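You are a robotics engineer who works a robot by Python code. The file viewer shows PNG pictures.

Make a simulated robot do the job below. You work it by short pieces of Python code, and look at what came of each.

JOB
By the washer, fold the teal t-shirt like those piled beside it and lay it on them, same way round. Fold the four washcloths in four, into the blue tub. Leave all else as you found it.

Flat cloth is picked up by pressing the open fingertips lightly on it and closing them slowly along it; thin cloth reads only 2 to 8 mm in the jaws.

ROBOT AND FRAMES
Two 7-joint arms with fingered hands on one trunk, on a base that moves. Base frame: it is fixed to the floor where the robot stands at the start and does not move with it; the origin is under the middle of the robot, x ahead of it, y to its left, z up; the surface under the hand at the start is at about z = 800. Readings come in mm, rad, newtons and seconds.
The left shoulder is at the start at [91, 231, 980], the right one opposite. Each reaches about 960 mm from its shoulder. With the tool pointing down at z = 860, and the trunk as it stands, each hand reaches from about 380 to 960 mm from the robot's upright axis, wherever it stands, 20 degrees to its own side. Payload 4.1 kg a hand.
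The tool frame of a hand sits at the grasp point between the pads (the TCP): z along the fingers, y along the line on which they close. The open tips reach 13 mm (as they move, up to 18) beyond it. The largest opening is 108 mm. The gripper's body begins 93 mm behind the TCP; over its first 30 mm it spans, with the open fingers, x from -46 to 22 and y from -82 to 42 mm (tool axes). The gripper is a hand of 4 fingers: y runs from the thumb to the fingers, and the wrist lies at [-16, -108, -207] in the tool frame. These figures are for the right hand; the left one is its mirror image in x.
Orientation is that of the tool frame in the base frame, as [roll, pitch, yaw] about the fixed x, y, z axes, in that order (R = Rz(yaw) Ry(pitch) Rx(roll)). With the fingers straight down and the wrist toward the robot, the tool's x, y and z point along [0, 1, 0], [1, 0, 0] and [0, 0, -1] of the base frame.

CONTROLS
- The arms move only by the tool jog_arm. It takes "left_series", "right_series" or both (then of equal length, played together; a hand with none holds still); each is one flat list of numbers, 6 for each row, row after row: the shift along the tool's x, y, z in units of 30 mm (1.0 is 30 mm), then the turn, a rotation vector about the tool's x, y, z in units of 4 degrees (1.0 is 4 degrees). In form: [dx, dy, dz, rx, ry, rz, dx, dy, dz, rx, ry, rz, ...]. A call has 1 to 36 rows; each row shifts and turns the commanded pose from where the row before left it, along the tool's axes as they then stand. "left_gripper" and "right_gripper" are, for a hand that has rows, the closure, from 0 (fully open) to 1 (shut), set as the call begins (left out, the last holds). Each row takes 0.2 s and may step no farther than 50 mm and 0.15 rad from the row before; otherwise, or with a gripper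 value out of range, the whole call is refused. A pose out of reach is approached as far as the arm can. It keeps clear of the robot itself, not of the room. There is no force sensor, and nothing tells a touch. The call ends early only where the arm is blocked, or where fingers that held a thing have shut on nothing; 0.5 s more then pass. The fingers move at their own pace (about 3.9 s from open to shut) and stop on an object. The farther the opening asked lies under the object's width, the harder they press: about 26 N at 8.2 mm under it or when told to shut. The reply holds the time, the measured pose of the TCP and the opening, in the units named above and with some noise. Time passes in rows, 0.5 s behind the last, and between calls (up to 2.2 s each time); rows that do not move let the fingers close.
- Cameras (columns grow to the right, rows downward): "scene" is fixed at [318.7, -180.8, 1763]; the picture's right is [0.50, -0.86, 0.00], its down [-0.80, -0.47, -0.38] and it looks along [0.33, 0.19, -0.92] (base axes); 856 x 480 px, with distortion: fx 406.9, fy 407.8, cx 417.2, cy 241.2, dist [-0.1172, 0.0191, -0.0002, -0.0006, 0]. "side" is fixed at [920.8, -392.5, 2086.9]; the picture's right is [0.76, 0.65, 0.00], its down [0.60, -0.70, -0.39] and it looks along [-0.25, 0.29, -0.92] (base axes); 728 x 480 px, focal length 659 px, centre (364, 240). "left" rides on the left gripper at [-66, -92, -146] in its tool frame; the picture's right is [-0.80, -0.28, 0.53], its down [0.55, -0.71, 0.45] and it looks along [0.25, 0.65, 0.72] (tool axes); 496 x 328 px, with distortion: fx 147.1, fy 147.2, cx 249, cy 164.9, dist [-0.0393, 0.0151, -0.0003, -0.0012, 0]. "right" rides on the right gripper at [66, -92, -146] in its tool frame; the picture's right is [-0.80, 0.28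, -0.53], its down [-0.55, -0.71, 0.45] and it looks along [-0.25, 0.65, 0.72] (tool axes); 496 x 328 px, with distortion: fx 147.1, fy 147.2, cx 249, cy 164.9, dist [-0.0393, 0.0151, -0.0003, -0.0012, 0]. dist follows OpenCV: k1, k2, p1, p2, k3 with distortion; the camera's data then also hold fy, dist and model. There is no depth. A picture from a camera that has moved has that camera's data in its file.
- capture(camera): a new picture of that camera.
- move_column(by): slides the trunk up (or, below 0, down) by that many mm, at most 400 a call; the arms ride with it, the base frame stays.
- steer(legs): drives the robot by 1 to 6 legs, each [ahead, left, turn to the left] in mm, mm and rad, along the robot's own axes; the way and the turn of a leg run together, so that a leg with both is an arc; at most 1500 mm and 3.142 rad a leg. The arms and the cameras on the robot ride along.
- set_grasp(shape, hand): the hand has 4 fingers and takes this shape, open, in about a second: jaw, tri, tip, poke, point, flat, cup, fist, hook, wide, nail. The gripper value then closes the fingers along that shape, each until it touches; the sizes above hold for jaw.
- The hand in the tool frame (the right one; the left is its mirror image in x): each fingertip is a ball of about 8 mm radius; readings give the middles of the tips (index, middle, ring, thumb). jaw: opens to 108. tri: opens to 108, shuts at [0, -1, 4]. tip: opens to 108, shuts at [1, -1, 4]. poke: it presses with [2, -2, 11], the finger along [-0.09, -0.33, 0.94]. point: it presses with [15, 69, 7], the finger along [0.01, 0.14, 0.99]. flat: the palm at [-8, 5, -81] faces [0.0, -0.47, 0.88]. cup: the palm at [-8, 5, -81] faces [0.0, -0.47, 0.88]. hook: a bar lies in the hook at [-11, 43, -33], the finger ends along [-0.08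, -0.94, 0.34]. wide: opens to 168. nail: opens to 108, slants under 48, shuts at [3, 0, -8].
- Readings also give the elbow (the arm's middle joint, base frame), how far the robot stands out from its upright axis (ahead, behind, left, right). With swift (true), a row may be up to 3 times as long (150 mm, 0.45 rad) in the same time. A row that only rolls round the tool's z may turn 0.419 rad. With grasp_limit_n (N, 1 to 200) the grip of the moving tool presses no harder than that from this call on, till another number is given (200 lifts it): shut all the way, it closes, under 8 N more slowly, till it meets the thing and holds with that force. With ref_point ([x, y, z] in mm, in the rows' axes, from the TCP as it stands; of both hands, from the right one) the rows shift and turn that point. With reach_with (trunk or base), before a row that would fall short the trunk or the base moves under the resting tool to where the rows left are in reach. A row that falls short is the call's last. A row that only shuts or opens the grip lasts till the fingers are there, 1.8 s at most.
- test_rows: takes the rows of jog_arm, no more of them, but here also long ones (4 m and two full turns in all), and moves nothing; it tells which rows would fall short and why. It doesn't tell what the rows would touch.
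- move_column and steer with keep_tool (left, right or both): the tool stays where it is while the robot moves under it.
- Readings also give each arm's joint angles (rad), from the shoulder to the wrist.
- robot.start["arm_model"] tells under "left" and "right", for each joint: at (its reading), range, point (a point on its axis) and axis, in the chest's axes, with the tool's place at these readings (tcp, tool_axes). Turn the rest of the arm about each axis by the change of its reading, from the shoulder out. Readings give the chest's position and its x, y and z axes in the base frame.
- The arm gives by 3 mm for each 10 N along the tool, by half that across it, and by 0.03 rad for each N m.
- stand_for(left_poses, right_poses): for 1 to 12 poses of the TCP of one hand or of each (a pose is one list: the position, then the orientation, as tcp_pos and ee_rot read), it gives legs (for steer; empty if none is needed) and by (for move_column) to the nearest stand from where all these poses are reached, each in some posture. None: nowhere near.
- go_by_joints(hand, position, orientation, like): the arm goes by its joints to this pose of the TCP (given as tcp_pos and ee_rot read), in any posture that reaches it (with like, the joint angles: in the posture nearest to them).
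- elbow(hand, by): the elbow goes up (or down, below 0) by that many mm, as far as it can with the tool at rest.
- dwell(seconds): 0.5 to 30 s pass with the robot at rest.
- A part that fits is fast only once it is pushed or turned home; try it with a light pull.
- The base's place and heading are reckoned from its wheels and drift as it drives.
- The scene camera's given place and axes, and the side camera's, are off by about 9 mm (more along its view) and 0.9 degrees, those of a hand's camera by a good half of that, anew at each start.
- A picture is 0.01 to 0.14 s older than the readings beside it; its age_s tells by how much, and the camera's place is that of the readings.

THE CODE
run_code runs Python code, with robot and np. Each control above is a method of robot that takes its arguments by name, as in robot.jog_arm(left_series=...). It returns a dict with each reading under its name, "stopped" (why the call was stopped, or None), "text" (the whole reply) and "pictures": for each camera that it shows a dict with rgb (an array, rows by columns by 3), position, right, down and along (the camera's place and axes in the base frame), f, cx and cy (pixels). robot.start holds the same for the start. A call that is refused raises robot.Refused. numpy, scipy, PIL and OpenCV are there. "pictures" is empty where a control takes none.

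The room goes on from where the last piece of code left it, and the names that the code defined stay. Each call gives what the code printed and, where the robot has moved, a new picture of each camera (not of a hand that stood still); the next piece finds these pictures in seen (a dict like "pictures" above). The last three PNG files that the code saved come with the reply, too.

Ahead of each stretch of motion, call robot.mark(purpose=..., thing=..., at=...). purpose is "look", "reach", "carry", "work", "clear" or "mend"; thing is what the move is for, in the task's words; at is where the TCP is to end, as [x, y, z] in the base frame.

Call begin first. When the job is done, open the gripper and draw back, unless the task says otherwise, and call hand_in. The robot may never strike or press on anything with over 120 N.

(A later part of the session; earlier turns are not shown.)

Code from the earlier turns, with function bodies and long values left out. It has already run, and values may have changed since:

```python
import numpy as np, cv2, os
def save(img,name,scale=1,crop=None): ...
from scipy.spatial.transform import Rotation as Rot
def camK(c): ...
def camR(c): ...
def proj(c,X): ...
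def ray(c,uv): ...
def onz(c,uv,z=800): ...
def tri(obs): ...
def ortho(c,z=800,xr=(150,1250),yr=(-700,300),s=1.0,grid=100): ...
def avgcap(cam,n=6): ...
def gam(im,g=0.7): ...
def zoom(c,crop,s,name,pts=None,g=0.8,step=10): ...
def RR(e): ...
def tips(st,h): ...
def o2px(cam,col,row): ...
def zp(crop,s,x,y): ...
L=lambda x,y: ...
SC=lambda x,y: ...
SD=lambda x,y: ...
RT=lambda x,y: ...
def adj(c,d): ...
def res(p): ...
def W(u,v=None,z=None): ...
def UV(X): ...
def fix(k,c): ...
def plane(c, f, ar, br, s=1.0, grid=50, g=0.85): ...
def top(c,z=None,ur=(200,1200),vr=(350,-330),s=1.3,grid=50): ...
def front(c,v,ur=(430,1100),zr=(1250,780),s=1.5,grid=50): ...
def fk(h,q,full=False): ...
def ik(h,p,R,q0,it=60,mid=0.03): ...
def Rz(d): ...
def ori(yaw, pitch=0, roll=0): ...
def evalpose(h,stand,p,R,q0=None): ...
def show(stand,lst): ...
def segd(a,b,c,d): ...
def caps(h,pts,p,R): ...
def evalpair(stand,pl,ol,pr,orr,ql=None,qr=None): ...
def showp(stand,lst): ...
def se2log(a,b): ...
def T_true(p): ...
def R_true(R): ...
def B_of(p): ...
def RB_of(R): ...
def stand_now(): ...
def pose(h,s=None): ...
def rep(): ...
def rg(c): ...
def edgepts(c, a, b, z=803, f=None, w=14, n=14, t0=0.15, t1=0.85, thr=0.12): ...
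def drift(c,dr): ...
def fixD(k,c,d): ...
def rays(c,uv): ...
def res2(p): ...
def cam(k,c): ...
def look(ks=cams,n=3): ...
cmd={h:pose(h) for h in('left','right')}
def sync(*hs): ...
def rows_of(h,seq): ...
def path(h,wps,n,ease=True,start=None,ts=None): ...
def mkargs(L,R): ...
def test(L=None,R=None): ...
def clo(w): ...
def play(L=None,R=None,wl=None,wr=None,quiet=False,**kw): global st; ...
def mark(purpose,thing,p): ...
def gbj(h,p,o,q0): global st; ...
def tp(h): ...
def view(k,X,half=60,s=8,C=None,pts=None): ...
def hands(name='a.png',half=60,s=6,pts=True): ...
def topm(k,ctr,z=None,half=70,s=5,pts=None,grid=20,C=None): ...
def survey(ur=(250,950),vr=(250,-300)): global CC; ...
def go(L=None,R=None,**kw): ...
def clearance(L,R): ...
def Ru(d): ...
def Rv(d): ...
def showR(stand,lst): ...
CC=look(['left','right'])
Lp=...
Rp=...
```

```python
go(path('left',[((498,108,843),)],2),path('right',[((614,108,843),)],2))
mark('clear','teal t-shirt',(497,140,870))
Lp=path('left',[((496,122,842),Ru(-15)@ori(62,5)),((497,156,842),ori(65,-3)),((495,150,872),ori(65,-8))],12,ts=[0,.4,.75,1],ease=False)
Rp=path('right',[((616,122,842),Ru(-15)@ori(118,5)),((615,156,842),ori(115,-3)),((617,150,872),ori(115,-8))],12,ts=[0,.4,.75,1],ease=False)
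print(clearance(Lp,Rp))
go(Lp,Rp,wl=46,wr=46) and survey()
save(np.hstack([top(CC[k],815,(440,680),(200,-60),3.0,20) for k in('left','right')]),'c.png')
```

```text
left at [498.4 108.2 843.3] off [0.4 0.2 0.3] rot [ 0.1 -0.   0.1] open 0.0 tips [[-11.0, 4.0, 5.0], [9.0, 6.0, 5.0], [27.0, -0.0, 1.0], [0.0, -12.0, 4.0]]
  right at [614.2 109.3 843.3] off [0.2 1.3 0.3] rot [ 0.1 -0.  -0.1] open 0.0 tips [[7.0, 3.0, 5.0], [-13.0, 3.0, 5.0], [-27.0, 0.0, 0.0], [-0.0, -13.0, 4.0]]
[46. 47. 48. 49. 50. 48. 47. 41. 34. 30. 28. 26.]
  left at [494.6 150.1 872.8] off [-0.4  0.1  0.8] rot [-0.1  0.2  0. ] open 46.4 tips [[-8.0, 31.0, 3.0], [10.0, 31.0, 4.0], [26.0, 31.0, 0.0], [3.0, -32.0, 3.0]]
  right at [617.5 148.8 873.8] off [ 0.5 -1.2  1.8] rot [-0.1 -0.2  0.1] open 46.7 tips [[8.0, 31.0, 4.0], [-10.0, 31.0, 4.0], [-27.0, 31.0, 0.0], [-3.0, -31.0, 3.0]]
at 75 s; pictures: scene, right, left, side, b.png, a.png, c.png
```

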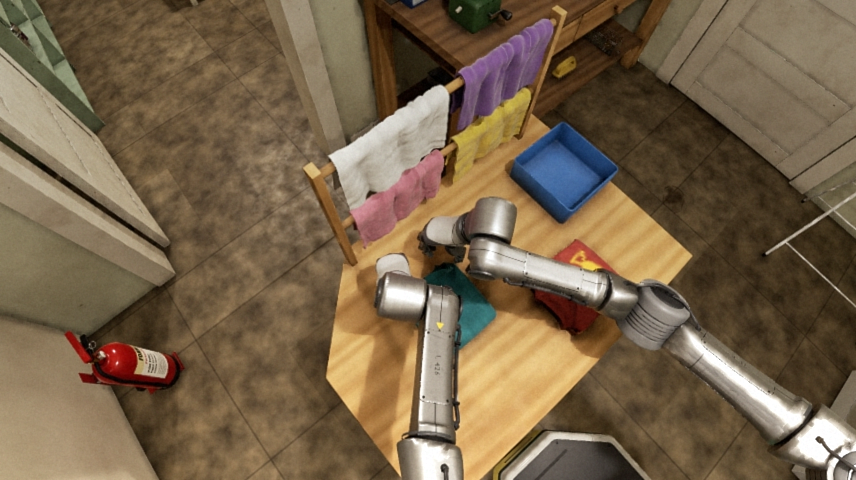

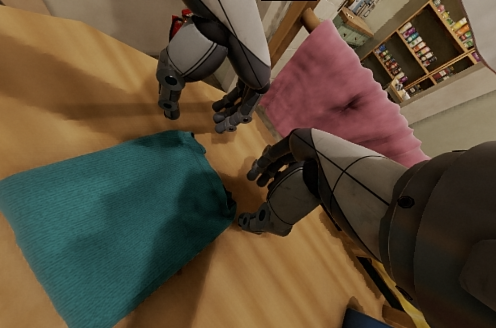

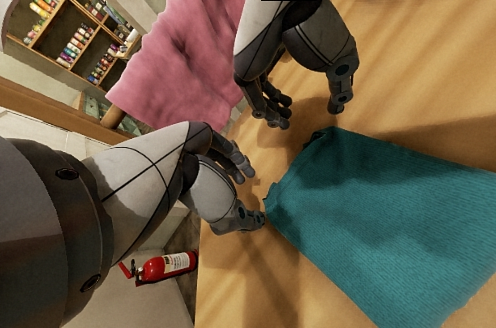

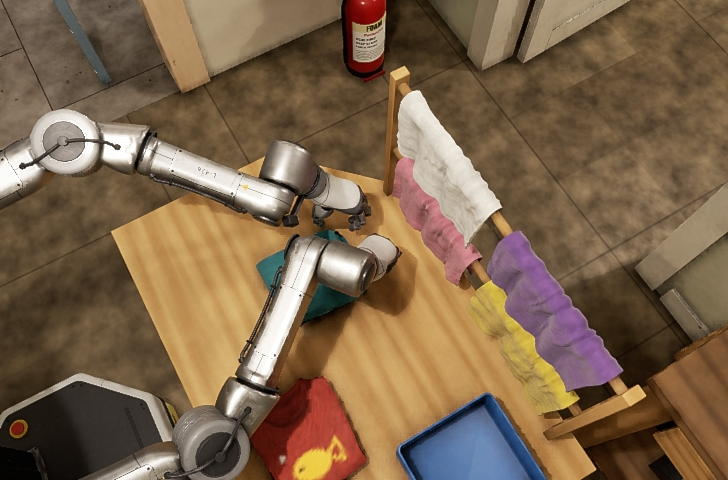

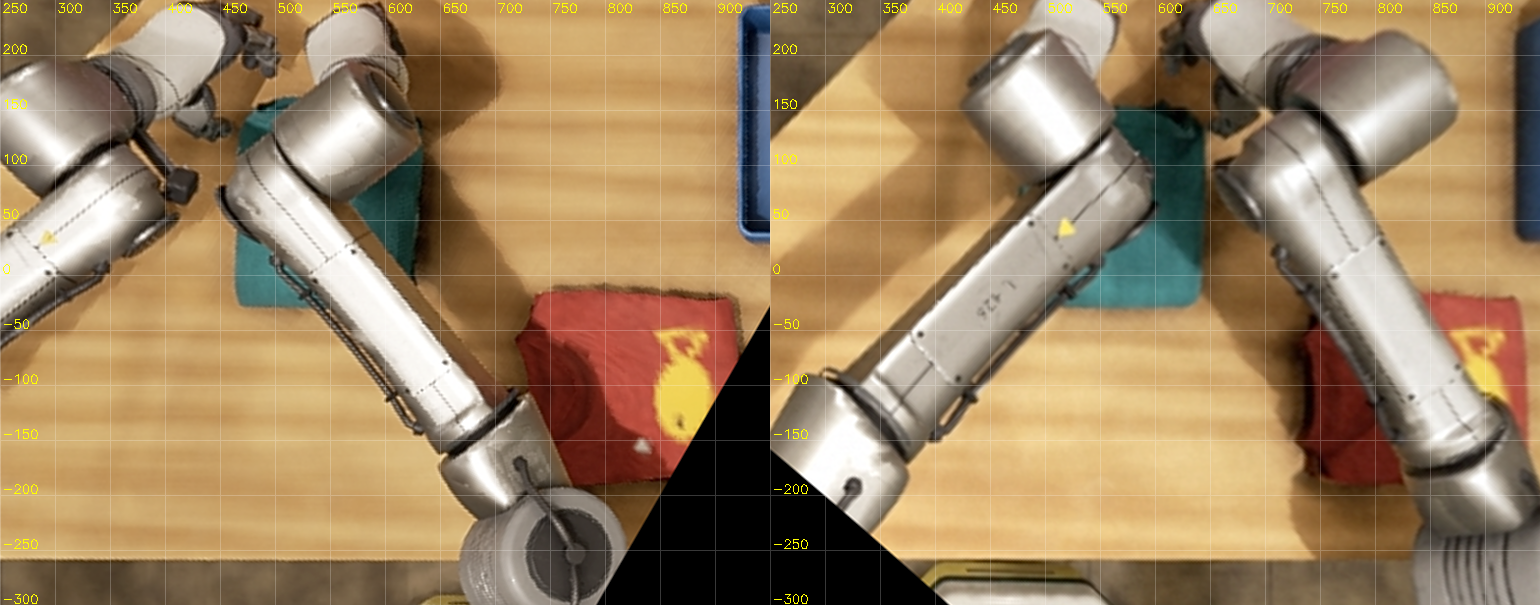

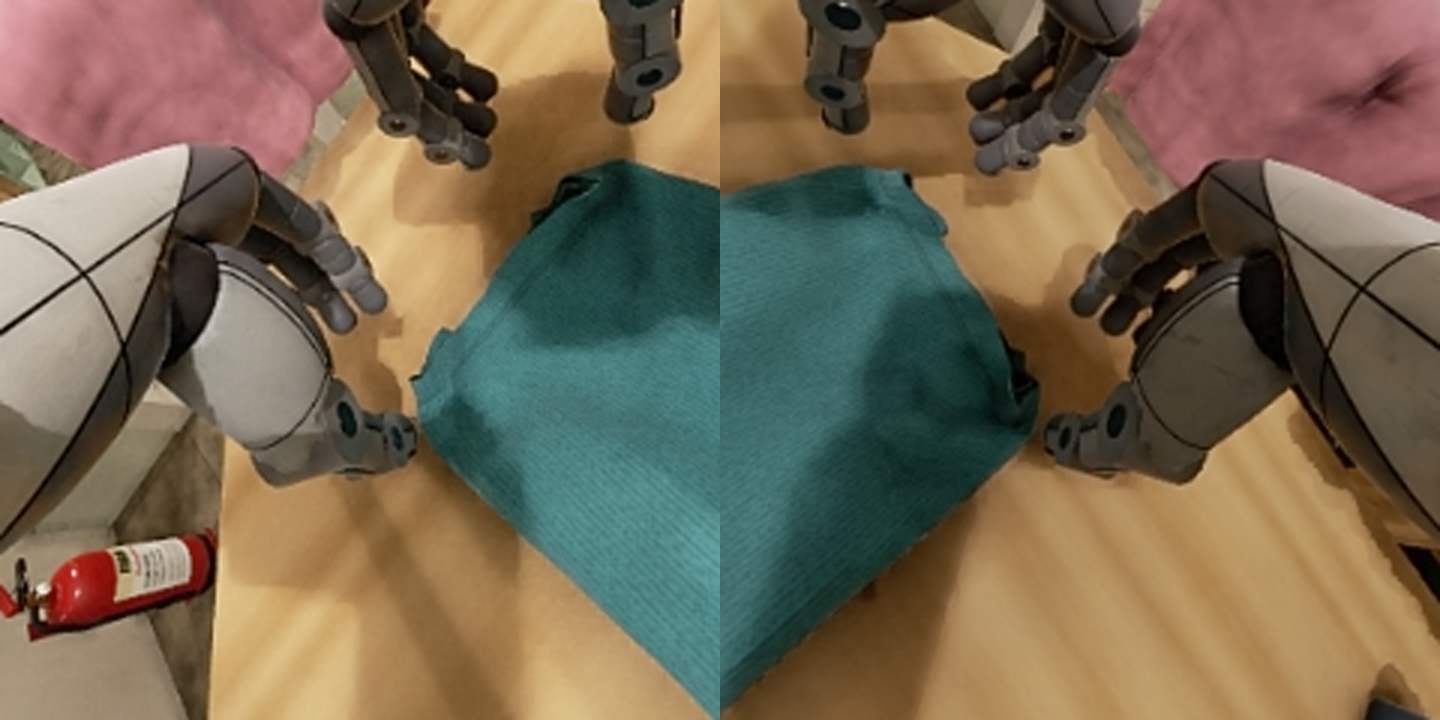

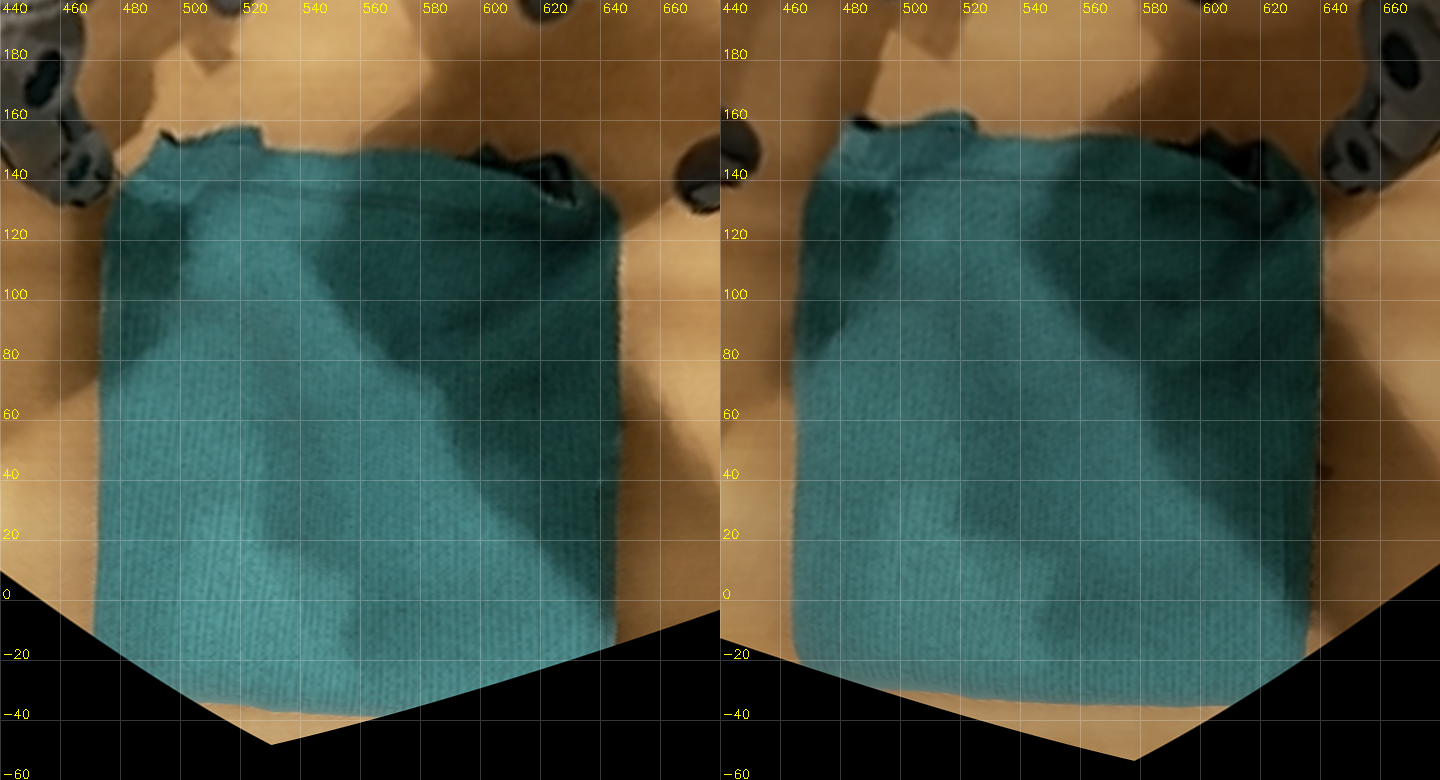

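```python
def pair(ctr,head,phi=22,pitch=0,tilt=0,sep=104):
    # centre of the two hands, heading of the pair; tilt = rigid turn about the line between the hands (+ = fingers forward)
    Rh=Rz(head-90); c=np.array(ctr,float); T=Ru(tilt)
    return (c+Rh@[-sep/2,0,0],Rh@T@ori(90-phi,pitch)),(c+Rh@[sep/2,0,0],Rh@T@ori(90+phi,pitch))
def PP(n,*a,**k):
    l,r=pair(*a,**k); return (n,l[0],l[1],r[0],r[1])
lst=[PP('lay0',(720,-102,1030),0),PP('lay1',(790,-102,975),0,tilt=-15),PP('lay2',(890,-102,855),0,tilt=-25),PP('brush',(940,-102,865),0,tilt=-5)]
for s in [(470,-600,58,1123),(400,-590,50,1123),(400,-600,60,1123),(330,-580,48,1123)]: showR(s,lst)
showR(stand_now(),[PP('pick',(553,-15,818),90,pitch=15,sep=112),PP('pick2',(553,-2,818),90,pitch=32,sep=102)])
for a,b in[((496,131),(99,124)),((261,127),(202,120))]: pass
X,e=tri([(CC['left'],zp((0,0),1,0,0)+proj(CC['left'],W(527,156,815))+.5),(CC['right'],proj(CC['right'],W(525,160,815)))]); print(UV(X),e)
```

```text
(470, -600, 58, 1123)
  lay0       L err   0 mg 0.56 j4 | R err   0 mg 0.33 j4 | arm-arm   15 post  239 rack  220 [ 1.4  1.  -0.9  2.   1.8 -1.2 -0.2] [ 2.2  0.6 -1.7  2.2  1.6 -1.5  2.6]
  lay1       L err   0 mg 0.68 j6 | R err   0 mg 0.28 j4 | arm-arm   15 post  245 rack  218 [ 1.5  0.7 -1.1  1.6  1.8 -1.3 -0.2] [ 1.8  0.8 -1.6  2.2  1.4 -1.4  2.4]
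  lay2       L err   0 mg 0.62 j6 | R err   0 mg 0.42 j4 | arm-arm   15 post  261 rack  217 [ 1.5  0.2 -1.2  0.9  1.7 -1.4 -0.4] [ 1.3  1.  -1.4  2.1  1.2 -1.4  2.1]
  brush      L err   0 mg 0.72 j2 | R err   0 mg 0.40 j4 | arm-arm   15 post  275 rack  218 [ 1.4  0.3 -1.2  1.1  1.6 -1.1 -0.4] [ 1.4  0.9 -1.6  2.1  1.  -1.5  2.2]
(400, -590, 50, 1123)
  lay0       L err   0 mg 0.58 j4 | R err   0 mg 0.38 j4 | arm-arm   15 post  223 rack  214 [ 1.3  1.  -1.   1.9  1.7 -1.1 -0.1] [ 2.1  0.6 -1.7  2.1  1.5 -1.5  2.4]
  lay1       L err   0 mg 0.68 j6 | R err   0 mg 0.41 j4 | arm-arm   15 post  232 rack  218 [ 1.5  0.7 -1.1  1.6  1.7 -1.3 -0.1] [ 1.8  0.8 -1.6  2.1  1.4 -1.4  2.2]
  lay2       L err   0 mg 0.61 j2 | R err   0 mg 0.62 j4 | arm-arm   15 post  261 rack  217 [ 1.5  0.2 -1.2  0.7  1.7 -1.4 -0.4] [ 1.3  0.9 -1.4  1.9  1.2 -1.3  1.9]
  brush      L err   0 mg 0.73 j2 | R err   0 mg 0.55 j6 | arm-arm   15 post  275 rack  218 [ 1.4  0.3 -1.2  1.   1.6 -1.1 -0.4] [ 1.4  0.8 -1.5  1.9  0.9 -1.5  2. ]
(400, -600, 60, 1123)
  lay0       L err   0 mg 0.78 j4 | R err   0 mg 0.27 j4 | arm-arm   15 post  242 rack  220 [ 1.4  0.8 -1.   1.7  1.7 -1.2 -0.2] [ 2.1  0.8 -1.8  2.2  1.5 -1.5  2.5]
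  lay1       L err   0 mg 0.64 j6 | R err   0 mg 0.29 j4 | arm-arm   15 post  271 rack  218 [ 1.6  0.4 -1.1  1.3  1.8 -1.4 -0.3] [ 1.7  1.  -1.6  2.2  1.4 -1.5  2.3]
  lay2       L err  55 mg 0.46 j2 | R err   0 mg 0.50 j4 | arm-arm   15 post  262 rack  217 [ 1.5  0.1 -1.1  0.8  1.5 -1.4 -0.4] [ 1.2  1.1 -1.3  2.   1.2 -1.3  2. ]
  brush      L err  16 mg 0.34 j2 | R err   0 mg 0.47 j4 | arm-arm   15 post  275 rack  218 [ 1.5 -0.1 -1.   0.5  1.6 -1.2 -0.7] [ 1.3  1.1 -1.5  2.   0.9 -1.5  2. ]
(330, -580, 48, 1123)
  lay0       L err   0 mg 0.71 j4 | R err   0 mg 0.39 j4 | arm-arm   15 post  217 rack  209 [ 1.4  0.9 -1.   1.8  1.7 -1.1 -0. ] [ 2.   0.7 -1.7  2.1  1.4 -1.5  2.3]
  lay1       L err   0 mg 0.66 j6 | R err   0 mg 0.49 j4 | arm-arm   15 post  244 rack  218 [ 1.5  0.6 -1.1  1.3  1.7 -1.3 -0.1] [ 1.7  0.9 -1.5  2.   1.4 -1.4  2. ]
  lay2       L err  35 mg 0.35 j4 | R err   0 mg 0.71 j6 | arm-arm   15 post  262 rack  217 [ 1.5  0.  -1.1  0.4  1.6 -1.4 -0.6] [ 1.3  0.9 -1.3  1.7  1.2 -1.3  1.7]
  brush      L err  12 mg 0.47 j4 | R err   0 mg 0.61 j6 | arm-arm   15 post  275 rack  218 [ 1.5  0.1 -1.   0.5  1.6 -1.1 -0.6] [ 1.3  0.9 -1.4  1.8  0.9 -1.4  1.8]
(np.float64(541.3845145565704), np.float64(-692.9702500550351), np.float64(89.0933981238639), 1122.6)
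  pick       L err   0 mg 0.57 j4 | R err   0 mg 0.58 j4 | arm-arm   49 post  251 rack  242 [ 1.1  0.8 -1.4  1.9  0.3 -1.   1.4] [ 1.   0.8 -1.4  1.9  0.3 -1.   1.3]
  pick2      L err   0 mg 0.65 j4 | R err   0 mg 0.66 j4 | arm-arm   58 post  245 rack  244 [ 0.8  0.7 -1.3  1.9 -0.2 -0.9  1.5] [ 0.8  0.8 -1.3  1.9 -0.2 -0.8  1.5]
[527.008 154.78  821.731] [1.770607574522277, 1.7706075745223941]
at 75 s; pictures: none, as the robot has not moved
```

```python
mark('reach','teal t-shirt',(497,-15,818))
l,r=pair((553,-16,818),90,phi=26,pitch=15,sep=114); up=np.array([0,-4,32.])
Lp=path('left',[((495,60,885),(65,5)),(l[0]+up,l[1]),l],11,ts=[0,.35,.7,1]); Rp=path('right',[((613,60,885),(115,5)),(r[0]+up,r[1]),r],11,ts=[0,.35,.7,1])
go(Lp,Rp,wl=44,wr=44); CC=look(['left','right']); save(np.hstack([view(h,pose(h)[0]+[0,0,30],100,3.6) for h in('left','right')]),'a.png'); print(tp('left'),tp('right'))
```

```text
left at [495.6 -18.4 820.8] off [-0.4 -2.4  2.8] rot [ 0.   0.1 -0.2] open 44.5 tips [[-9.0, 30.0, 4.0], [10.0, 29.0, 4.0], [26.0, 31.0, 0.0], [1.0, -30.0, 4.0]]
  right at [610.3 -18.3 821.4] off [ 0.3 -2.3  3.4] rot [ 0.1 -0.1 -0. ] open 44.5 tips [[8.0, 29.0, 4.0], [-10.0, 29.0, 4.0], [-27.0, 31.0, 0.0], [-3.0, -30.0, 3.0]]
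[[516.535   4.294 824.986]
 [499.145  11.991 823.992]
 [485.228  20.61  828.491]
 [482.042 -42.719 809.741]] [[590.371   4.567 824.622]
 [606.568  12.19  824.798]
 [621.457  20.651 829.268]
 [625.007 -42.46  810.692]]
at 79 s; pictures: scene, right, left, side, a.png
```

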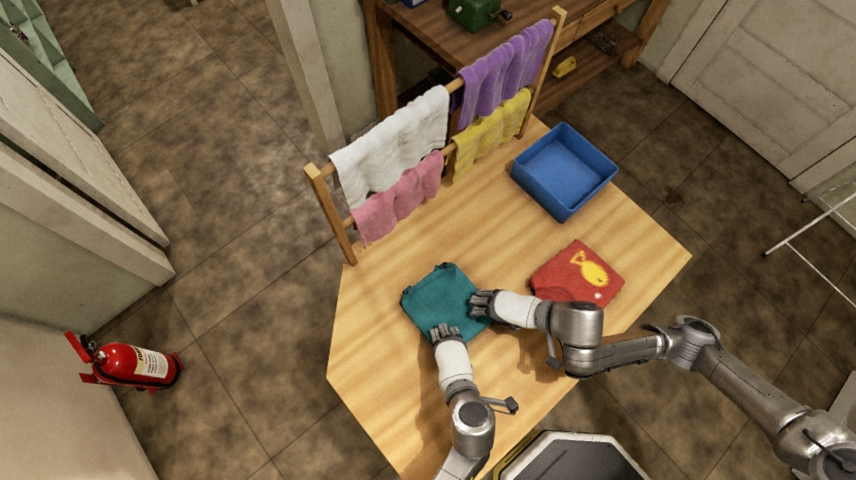

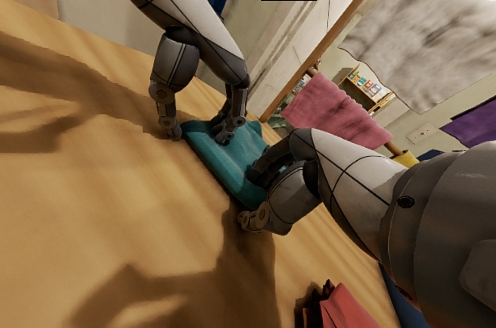

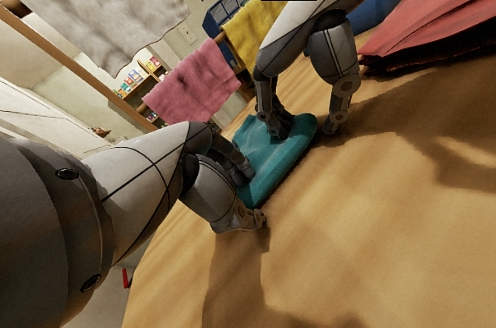

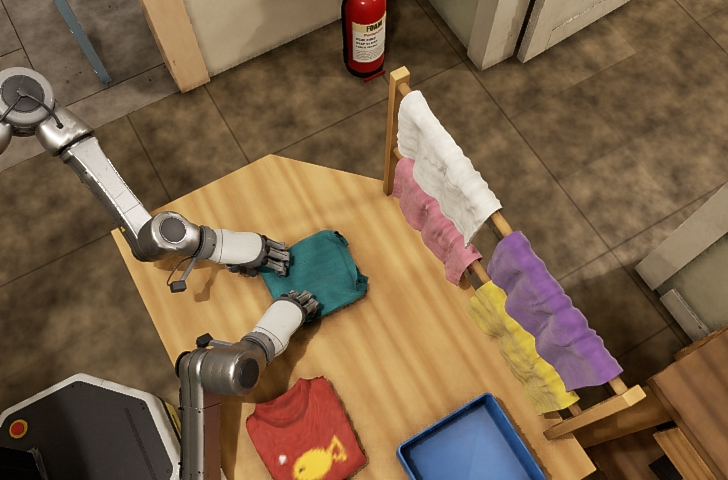

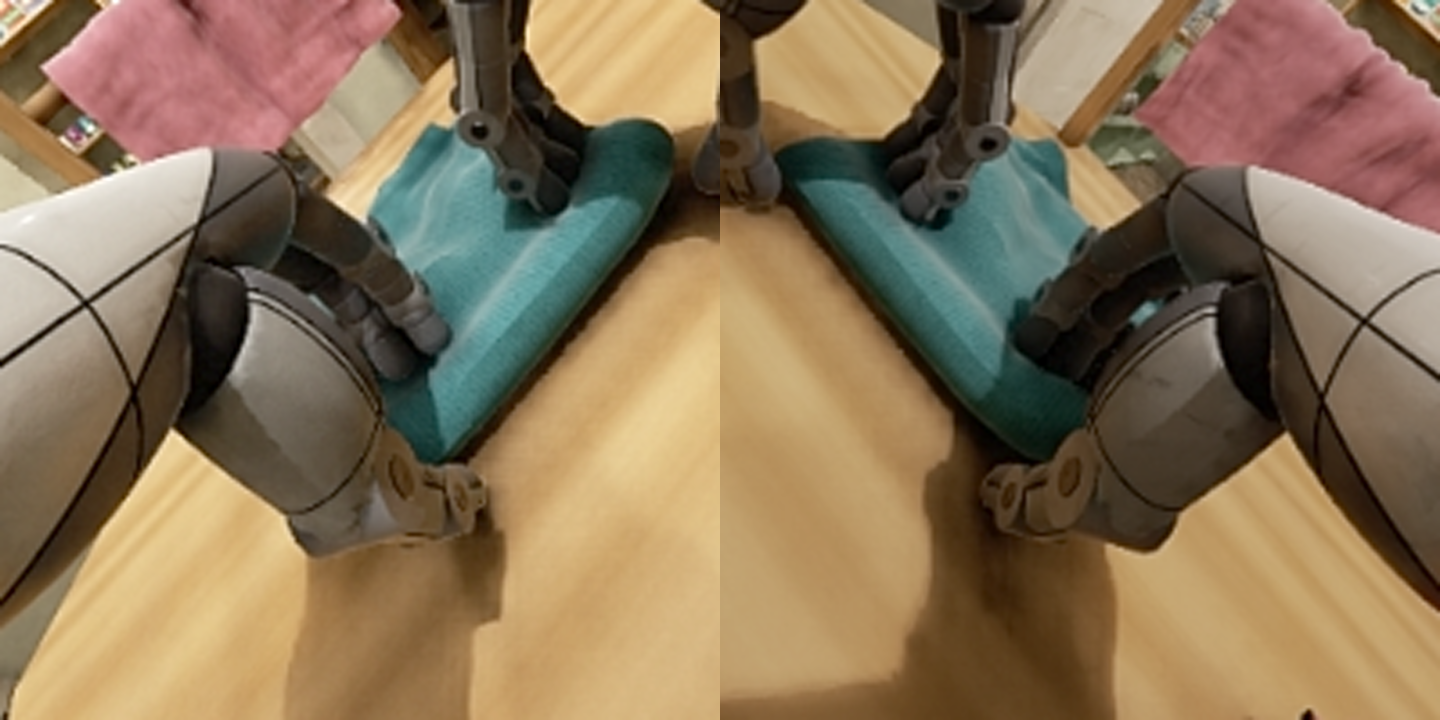

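```python
mark('carry','teal t-shirt',(890,-102,855))
l,r=pair((553,2,817),90,phi=26,pitch=30,sep=104)
Lp=path('left',[l],7,ease=False); Rp=path('right',[r],7,ease=False); Lp+=[Lp[-1]]*3; Rp+=[Rp[-1]]*3
go(Lp,Rp,wl=0,wr=0,grasp_limit_n=12)
CC=look(['left','right']); save(np.hstack([view(h,pose(h)[0]+[0,0,30],100,3.6) for h in('left','right')]),'c.png')
def pairpath(wps,n,ts=None,ease=True):
    ps=[pair(*w[0],**w[1]) for w in wps]
    if ts is None:
        c=[(cmd['left'][0]+cmd['right'][0])/2]+[np.array(w[0][0],float) for w in wps]; Rs=[cmd['left'][1]]+[q[0][1] for q in ps]
        d=[max(np.linalg.norm(c[i+1]-c[i]),330*np.linalg.norm(Rot.from_matrix(Rs[i].T@Rs[i+1]).as_rotvec()),1e-3) for i in range(len(wps))]; ts=np.r_[0,np.cumsum(d)]/np.sum(d)
    return path('left',[q[0] for q in ps],n,ease,ts=ts),path('right',[q[1] for q in ps],n,ease,ts=ts)
def Wp(ctr,head,**k): return ((ctr,head),k)
Lp,Rp=pairpath([Wp((553,8,870),90,phi=26,pitch=25,sep=108),Wp((553,35,960),90,phi=27,pitch=10,sep=110),Wp((553,20,1050),90,phi=28,pitch=0,sep=110)],11)
go(Lp,Rp) and survey()
```

```text
left at [501.3   0.  820.5] off [ 0.3 -2.   3.5] rot [ 0.2 -0.1 -0. ] open 0.0 tips [[-10.0, 7.0, 6.0], [9.0, 6.0, 7.0], [27.0, 2.0, 0.0], [-0.0, -14.0, 4.0]]
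  right at [604.6  -1.2 821.3] off [-0.4 -3.2  4.3] rot [ 0.  -0.4  0.3] open 0.0 tips [[8.0, 6.0, 6.0], [-11.0, 7.0, 5.0], [-28.0, 2.0, 2.0], [-0.0, -14.0, 4.0]]
  left at [ 499.3   17.3 1052.3] off [ 1.3 -2.7  2.3] rot [ 0.3 -0.3 -0.1] open 0.0 tips [[-10.0, 4.0, 6.0], [9.0, 6.0, 7.0], [27.0, 2.0, 0.0], [-0.0, -14.0, 5.0]]
  right at [ 607.1   17.2 1052.4] off [-0.9 -2.8  2.4] rot [0.1 0.  0.1] open 0.0 tips [[8.0, 6.0, 6.0], [-10.0, 6.0, 6.0], [-28.0, 2.0, 2.0], [-0.0, -14.0, 4.0]]
at 86 s; pictures: scene, right, left, side, c.png, b.png, a.png
```

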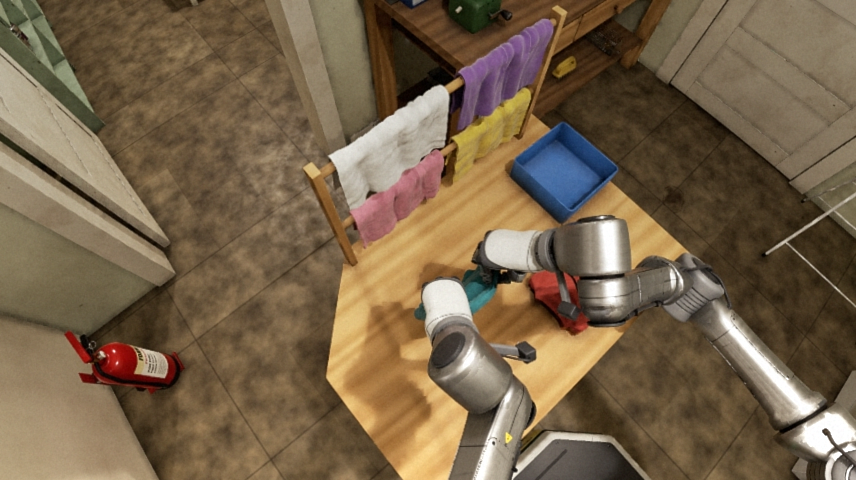

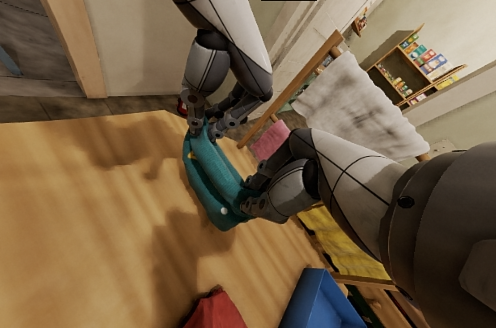

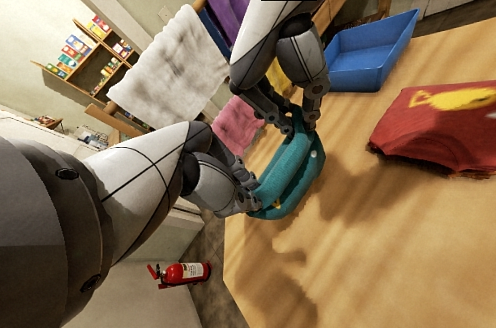

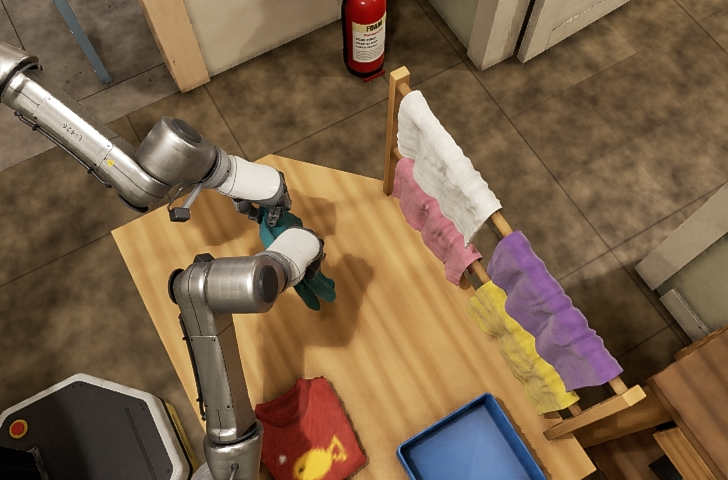

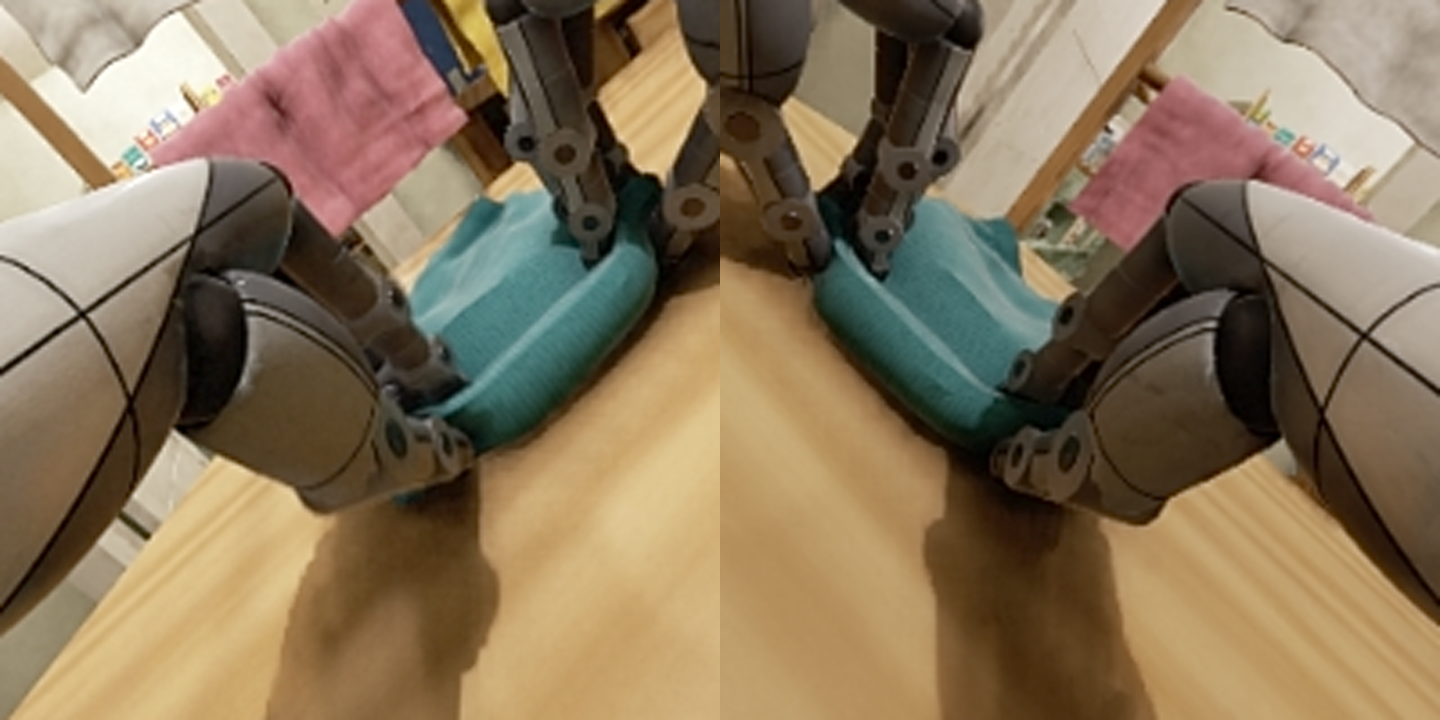

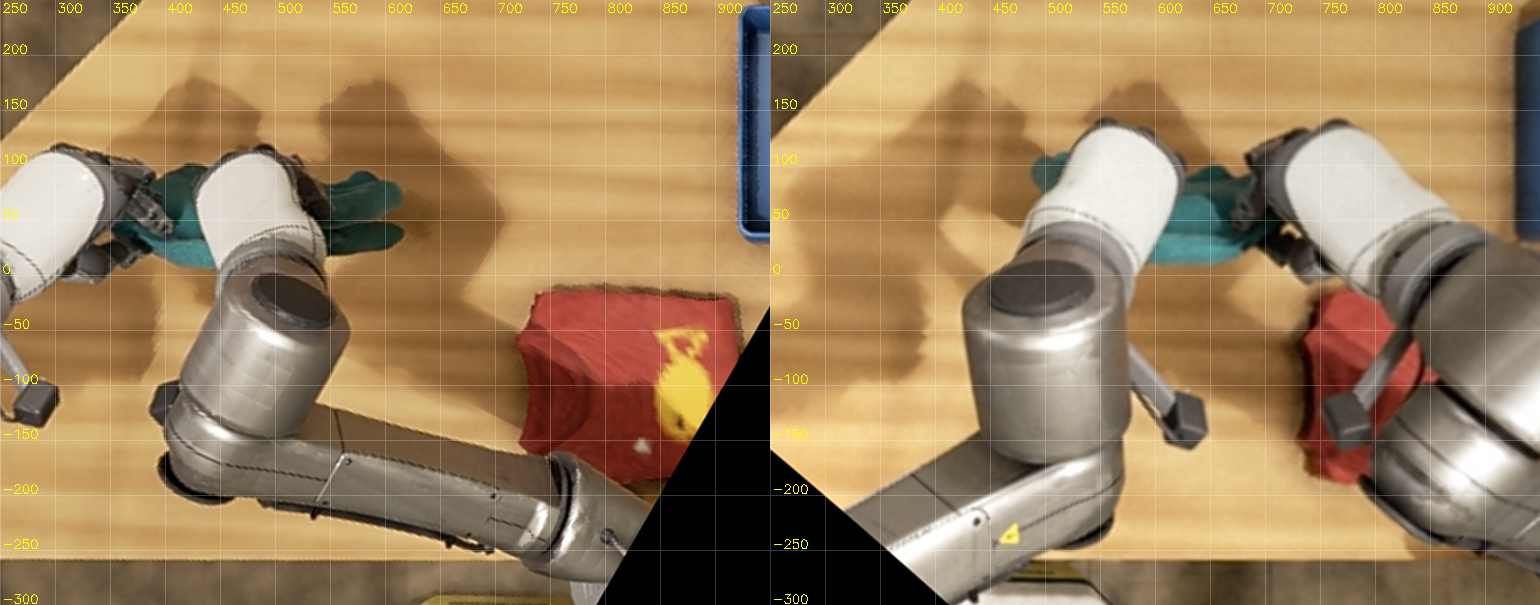

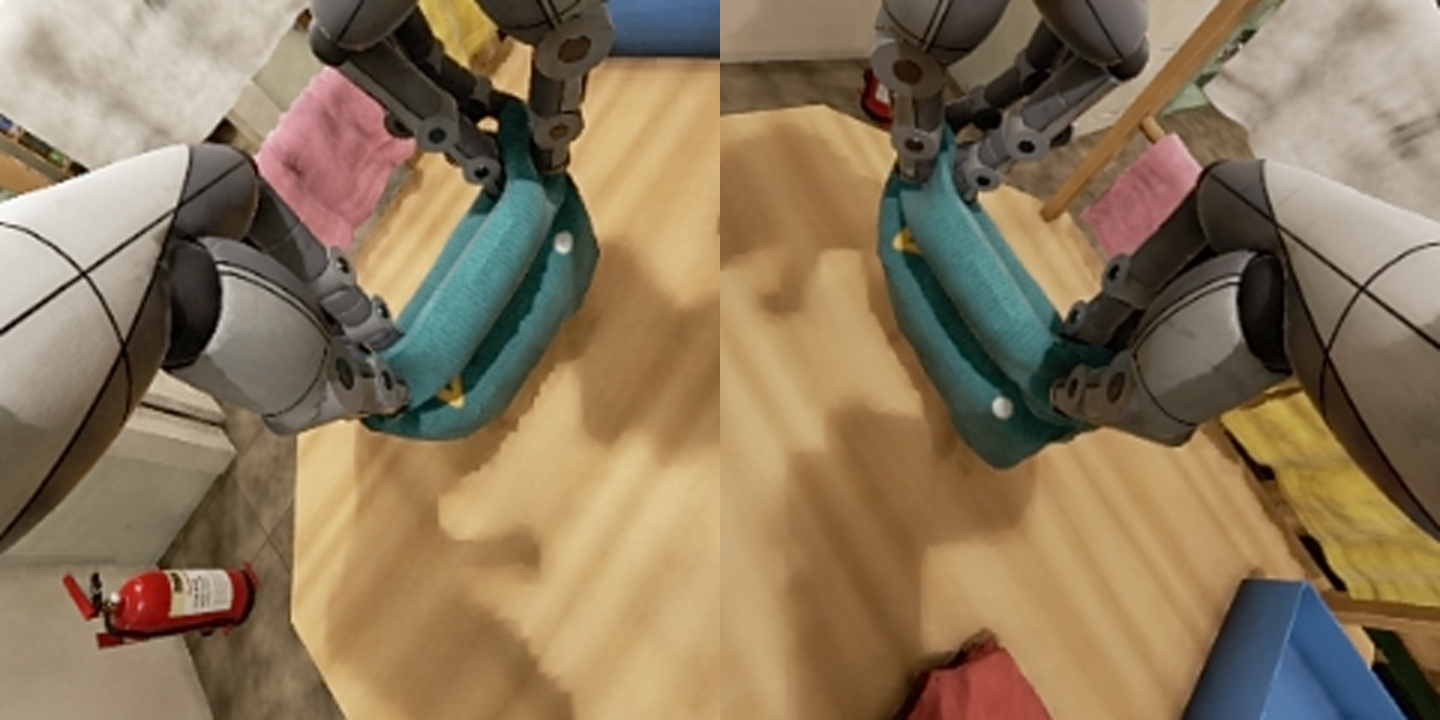

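```python
r_=robot.capture(camera='side'); print(r_['text'][:900]); rep(); sync()
s0=stand_now(); tgt=(460,-610,56)
c=(cmd['left'][0]+cmd['right'][0])/2
rel=Rz(-s0[2])@(c-[s0[0],s0[1],0]); print(rel, Rz(tgt[2])@rel+[tgt[0],tgt[1],0])
CC=look()
zoom(CC['side'],(230,170,370,330),7,'a.png',g=0.6)
zoom(CC['scene'],(390,220,530,350),7,'b.png',g=0.6)
```

```text
taken
t 85.0 stopped None stand [ 541.4 -693.1   89.1 1122.3]
  left [ 499.3   17.3 1052.3] z [ 0.  0. -1.] y [0.47 0.88 0.01] open 0.0 q [ 2.03  0.89 -1.88  1.81  1.48 -0.71  0.99] elbow [ 178. -294. 1342.]
  right [ 607.1   17.2 1052.4] z [-0.  0. -1.] y [-0.47  0.88  0.  ] open 0.0 q [ 1.19  0.51 -0.55  1.74  0.91 -1.7   0.57] elbow [ 878. -244. 1045.]
[ 710.38    -0.545 1052.35 ] [ 857.691  -21.373 1052.35 ]
at 86 s; pictures: a.png, b.png
```

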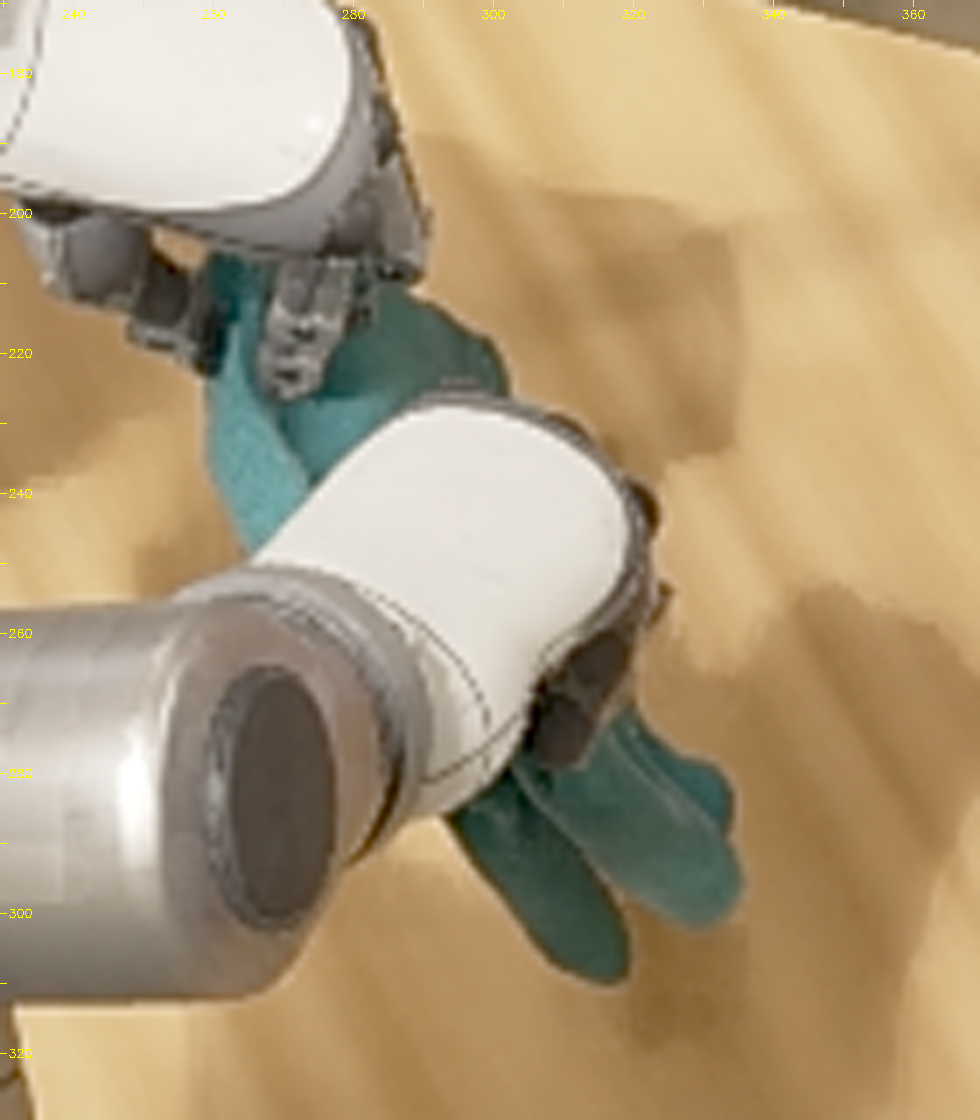

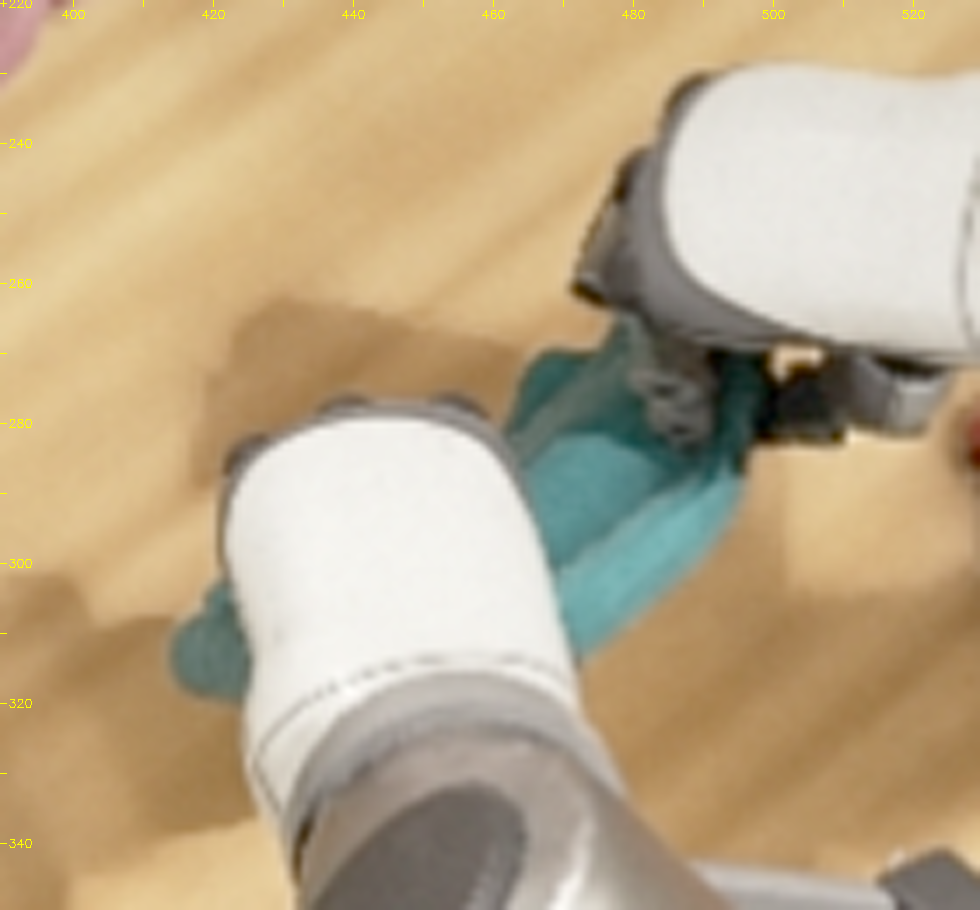

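```python
mark('carry','teal t-shirt',(890,-102,855))
st=robot.steer(legs=[se2log(stand_now()[:3],(445,-610,54))]); sync(); rep()
CC=look()
save(np.hstack([top(CC[k],803,(600,1200),(350,-330),1.2) for k in('left','right')]),'a.png')
save(np.hstack([top(CC[k],803,(600,1200),(350,-330),1.2) for k in('scene','side')]),'b.png')
Lp,Rp=pairpath([Wp((770,-85,1052),25,phi=28,sep=110),Wp((700,-102,1040),0,phi=28,sep=110,tilt=-18)],14)
print(test(Lp,Rp)); print(clearance(Lp,Rp))
```

```text
t 88.4 stopped None stand [ 449.5 -611.8   52.8 1122.4]
  left [ 834.9  -11.6 1052.6] z [ 0.01  0.   -1.  ] y [0.9  0.43 0.01] open 0.0 q [ 2.03  0.89 -1.88  1.81  1.48 -0.71  0.98] elbow [ 391.  -73. 1342.]
  right [ 920.9  -75.5 1052.6] z [ 0.  0. -1.] y [0.14 0.99 0.  ] open 0.0 q [ 1.19  0.51 -0.55  1.74  0.91 -1.7   0.57] elbow [ 983. -447. 1045.]
every row is in reach
left fingertips at the last pose, as now bent (base frame): [[640.0, -273.0, 1035.0], [653.0, -262.0, 1031.0], [664.0, -246.0, 1035.0], [634.0, -255.0, 1038.0]]
right fingertips at the last pose, as now bent (base frame): [[612.0, -359.0, 1035.0], [616.0, -377.0, 1032.0], [615.0, -396.0, 1034.0], [596.0, -371.0, 1040.0]]
[32. 32. 33. 34. 35. 35. 35. 34. 35. 35. 35. 35. 35. 35.]
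at 89 s; pictures: scene, right, left, side, a.png, b.png
```

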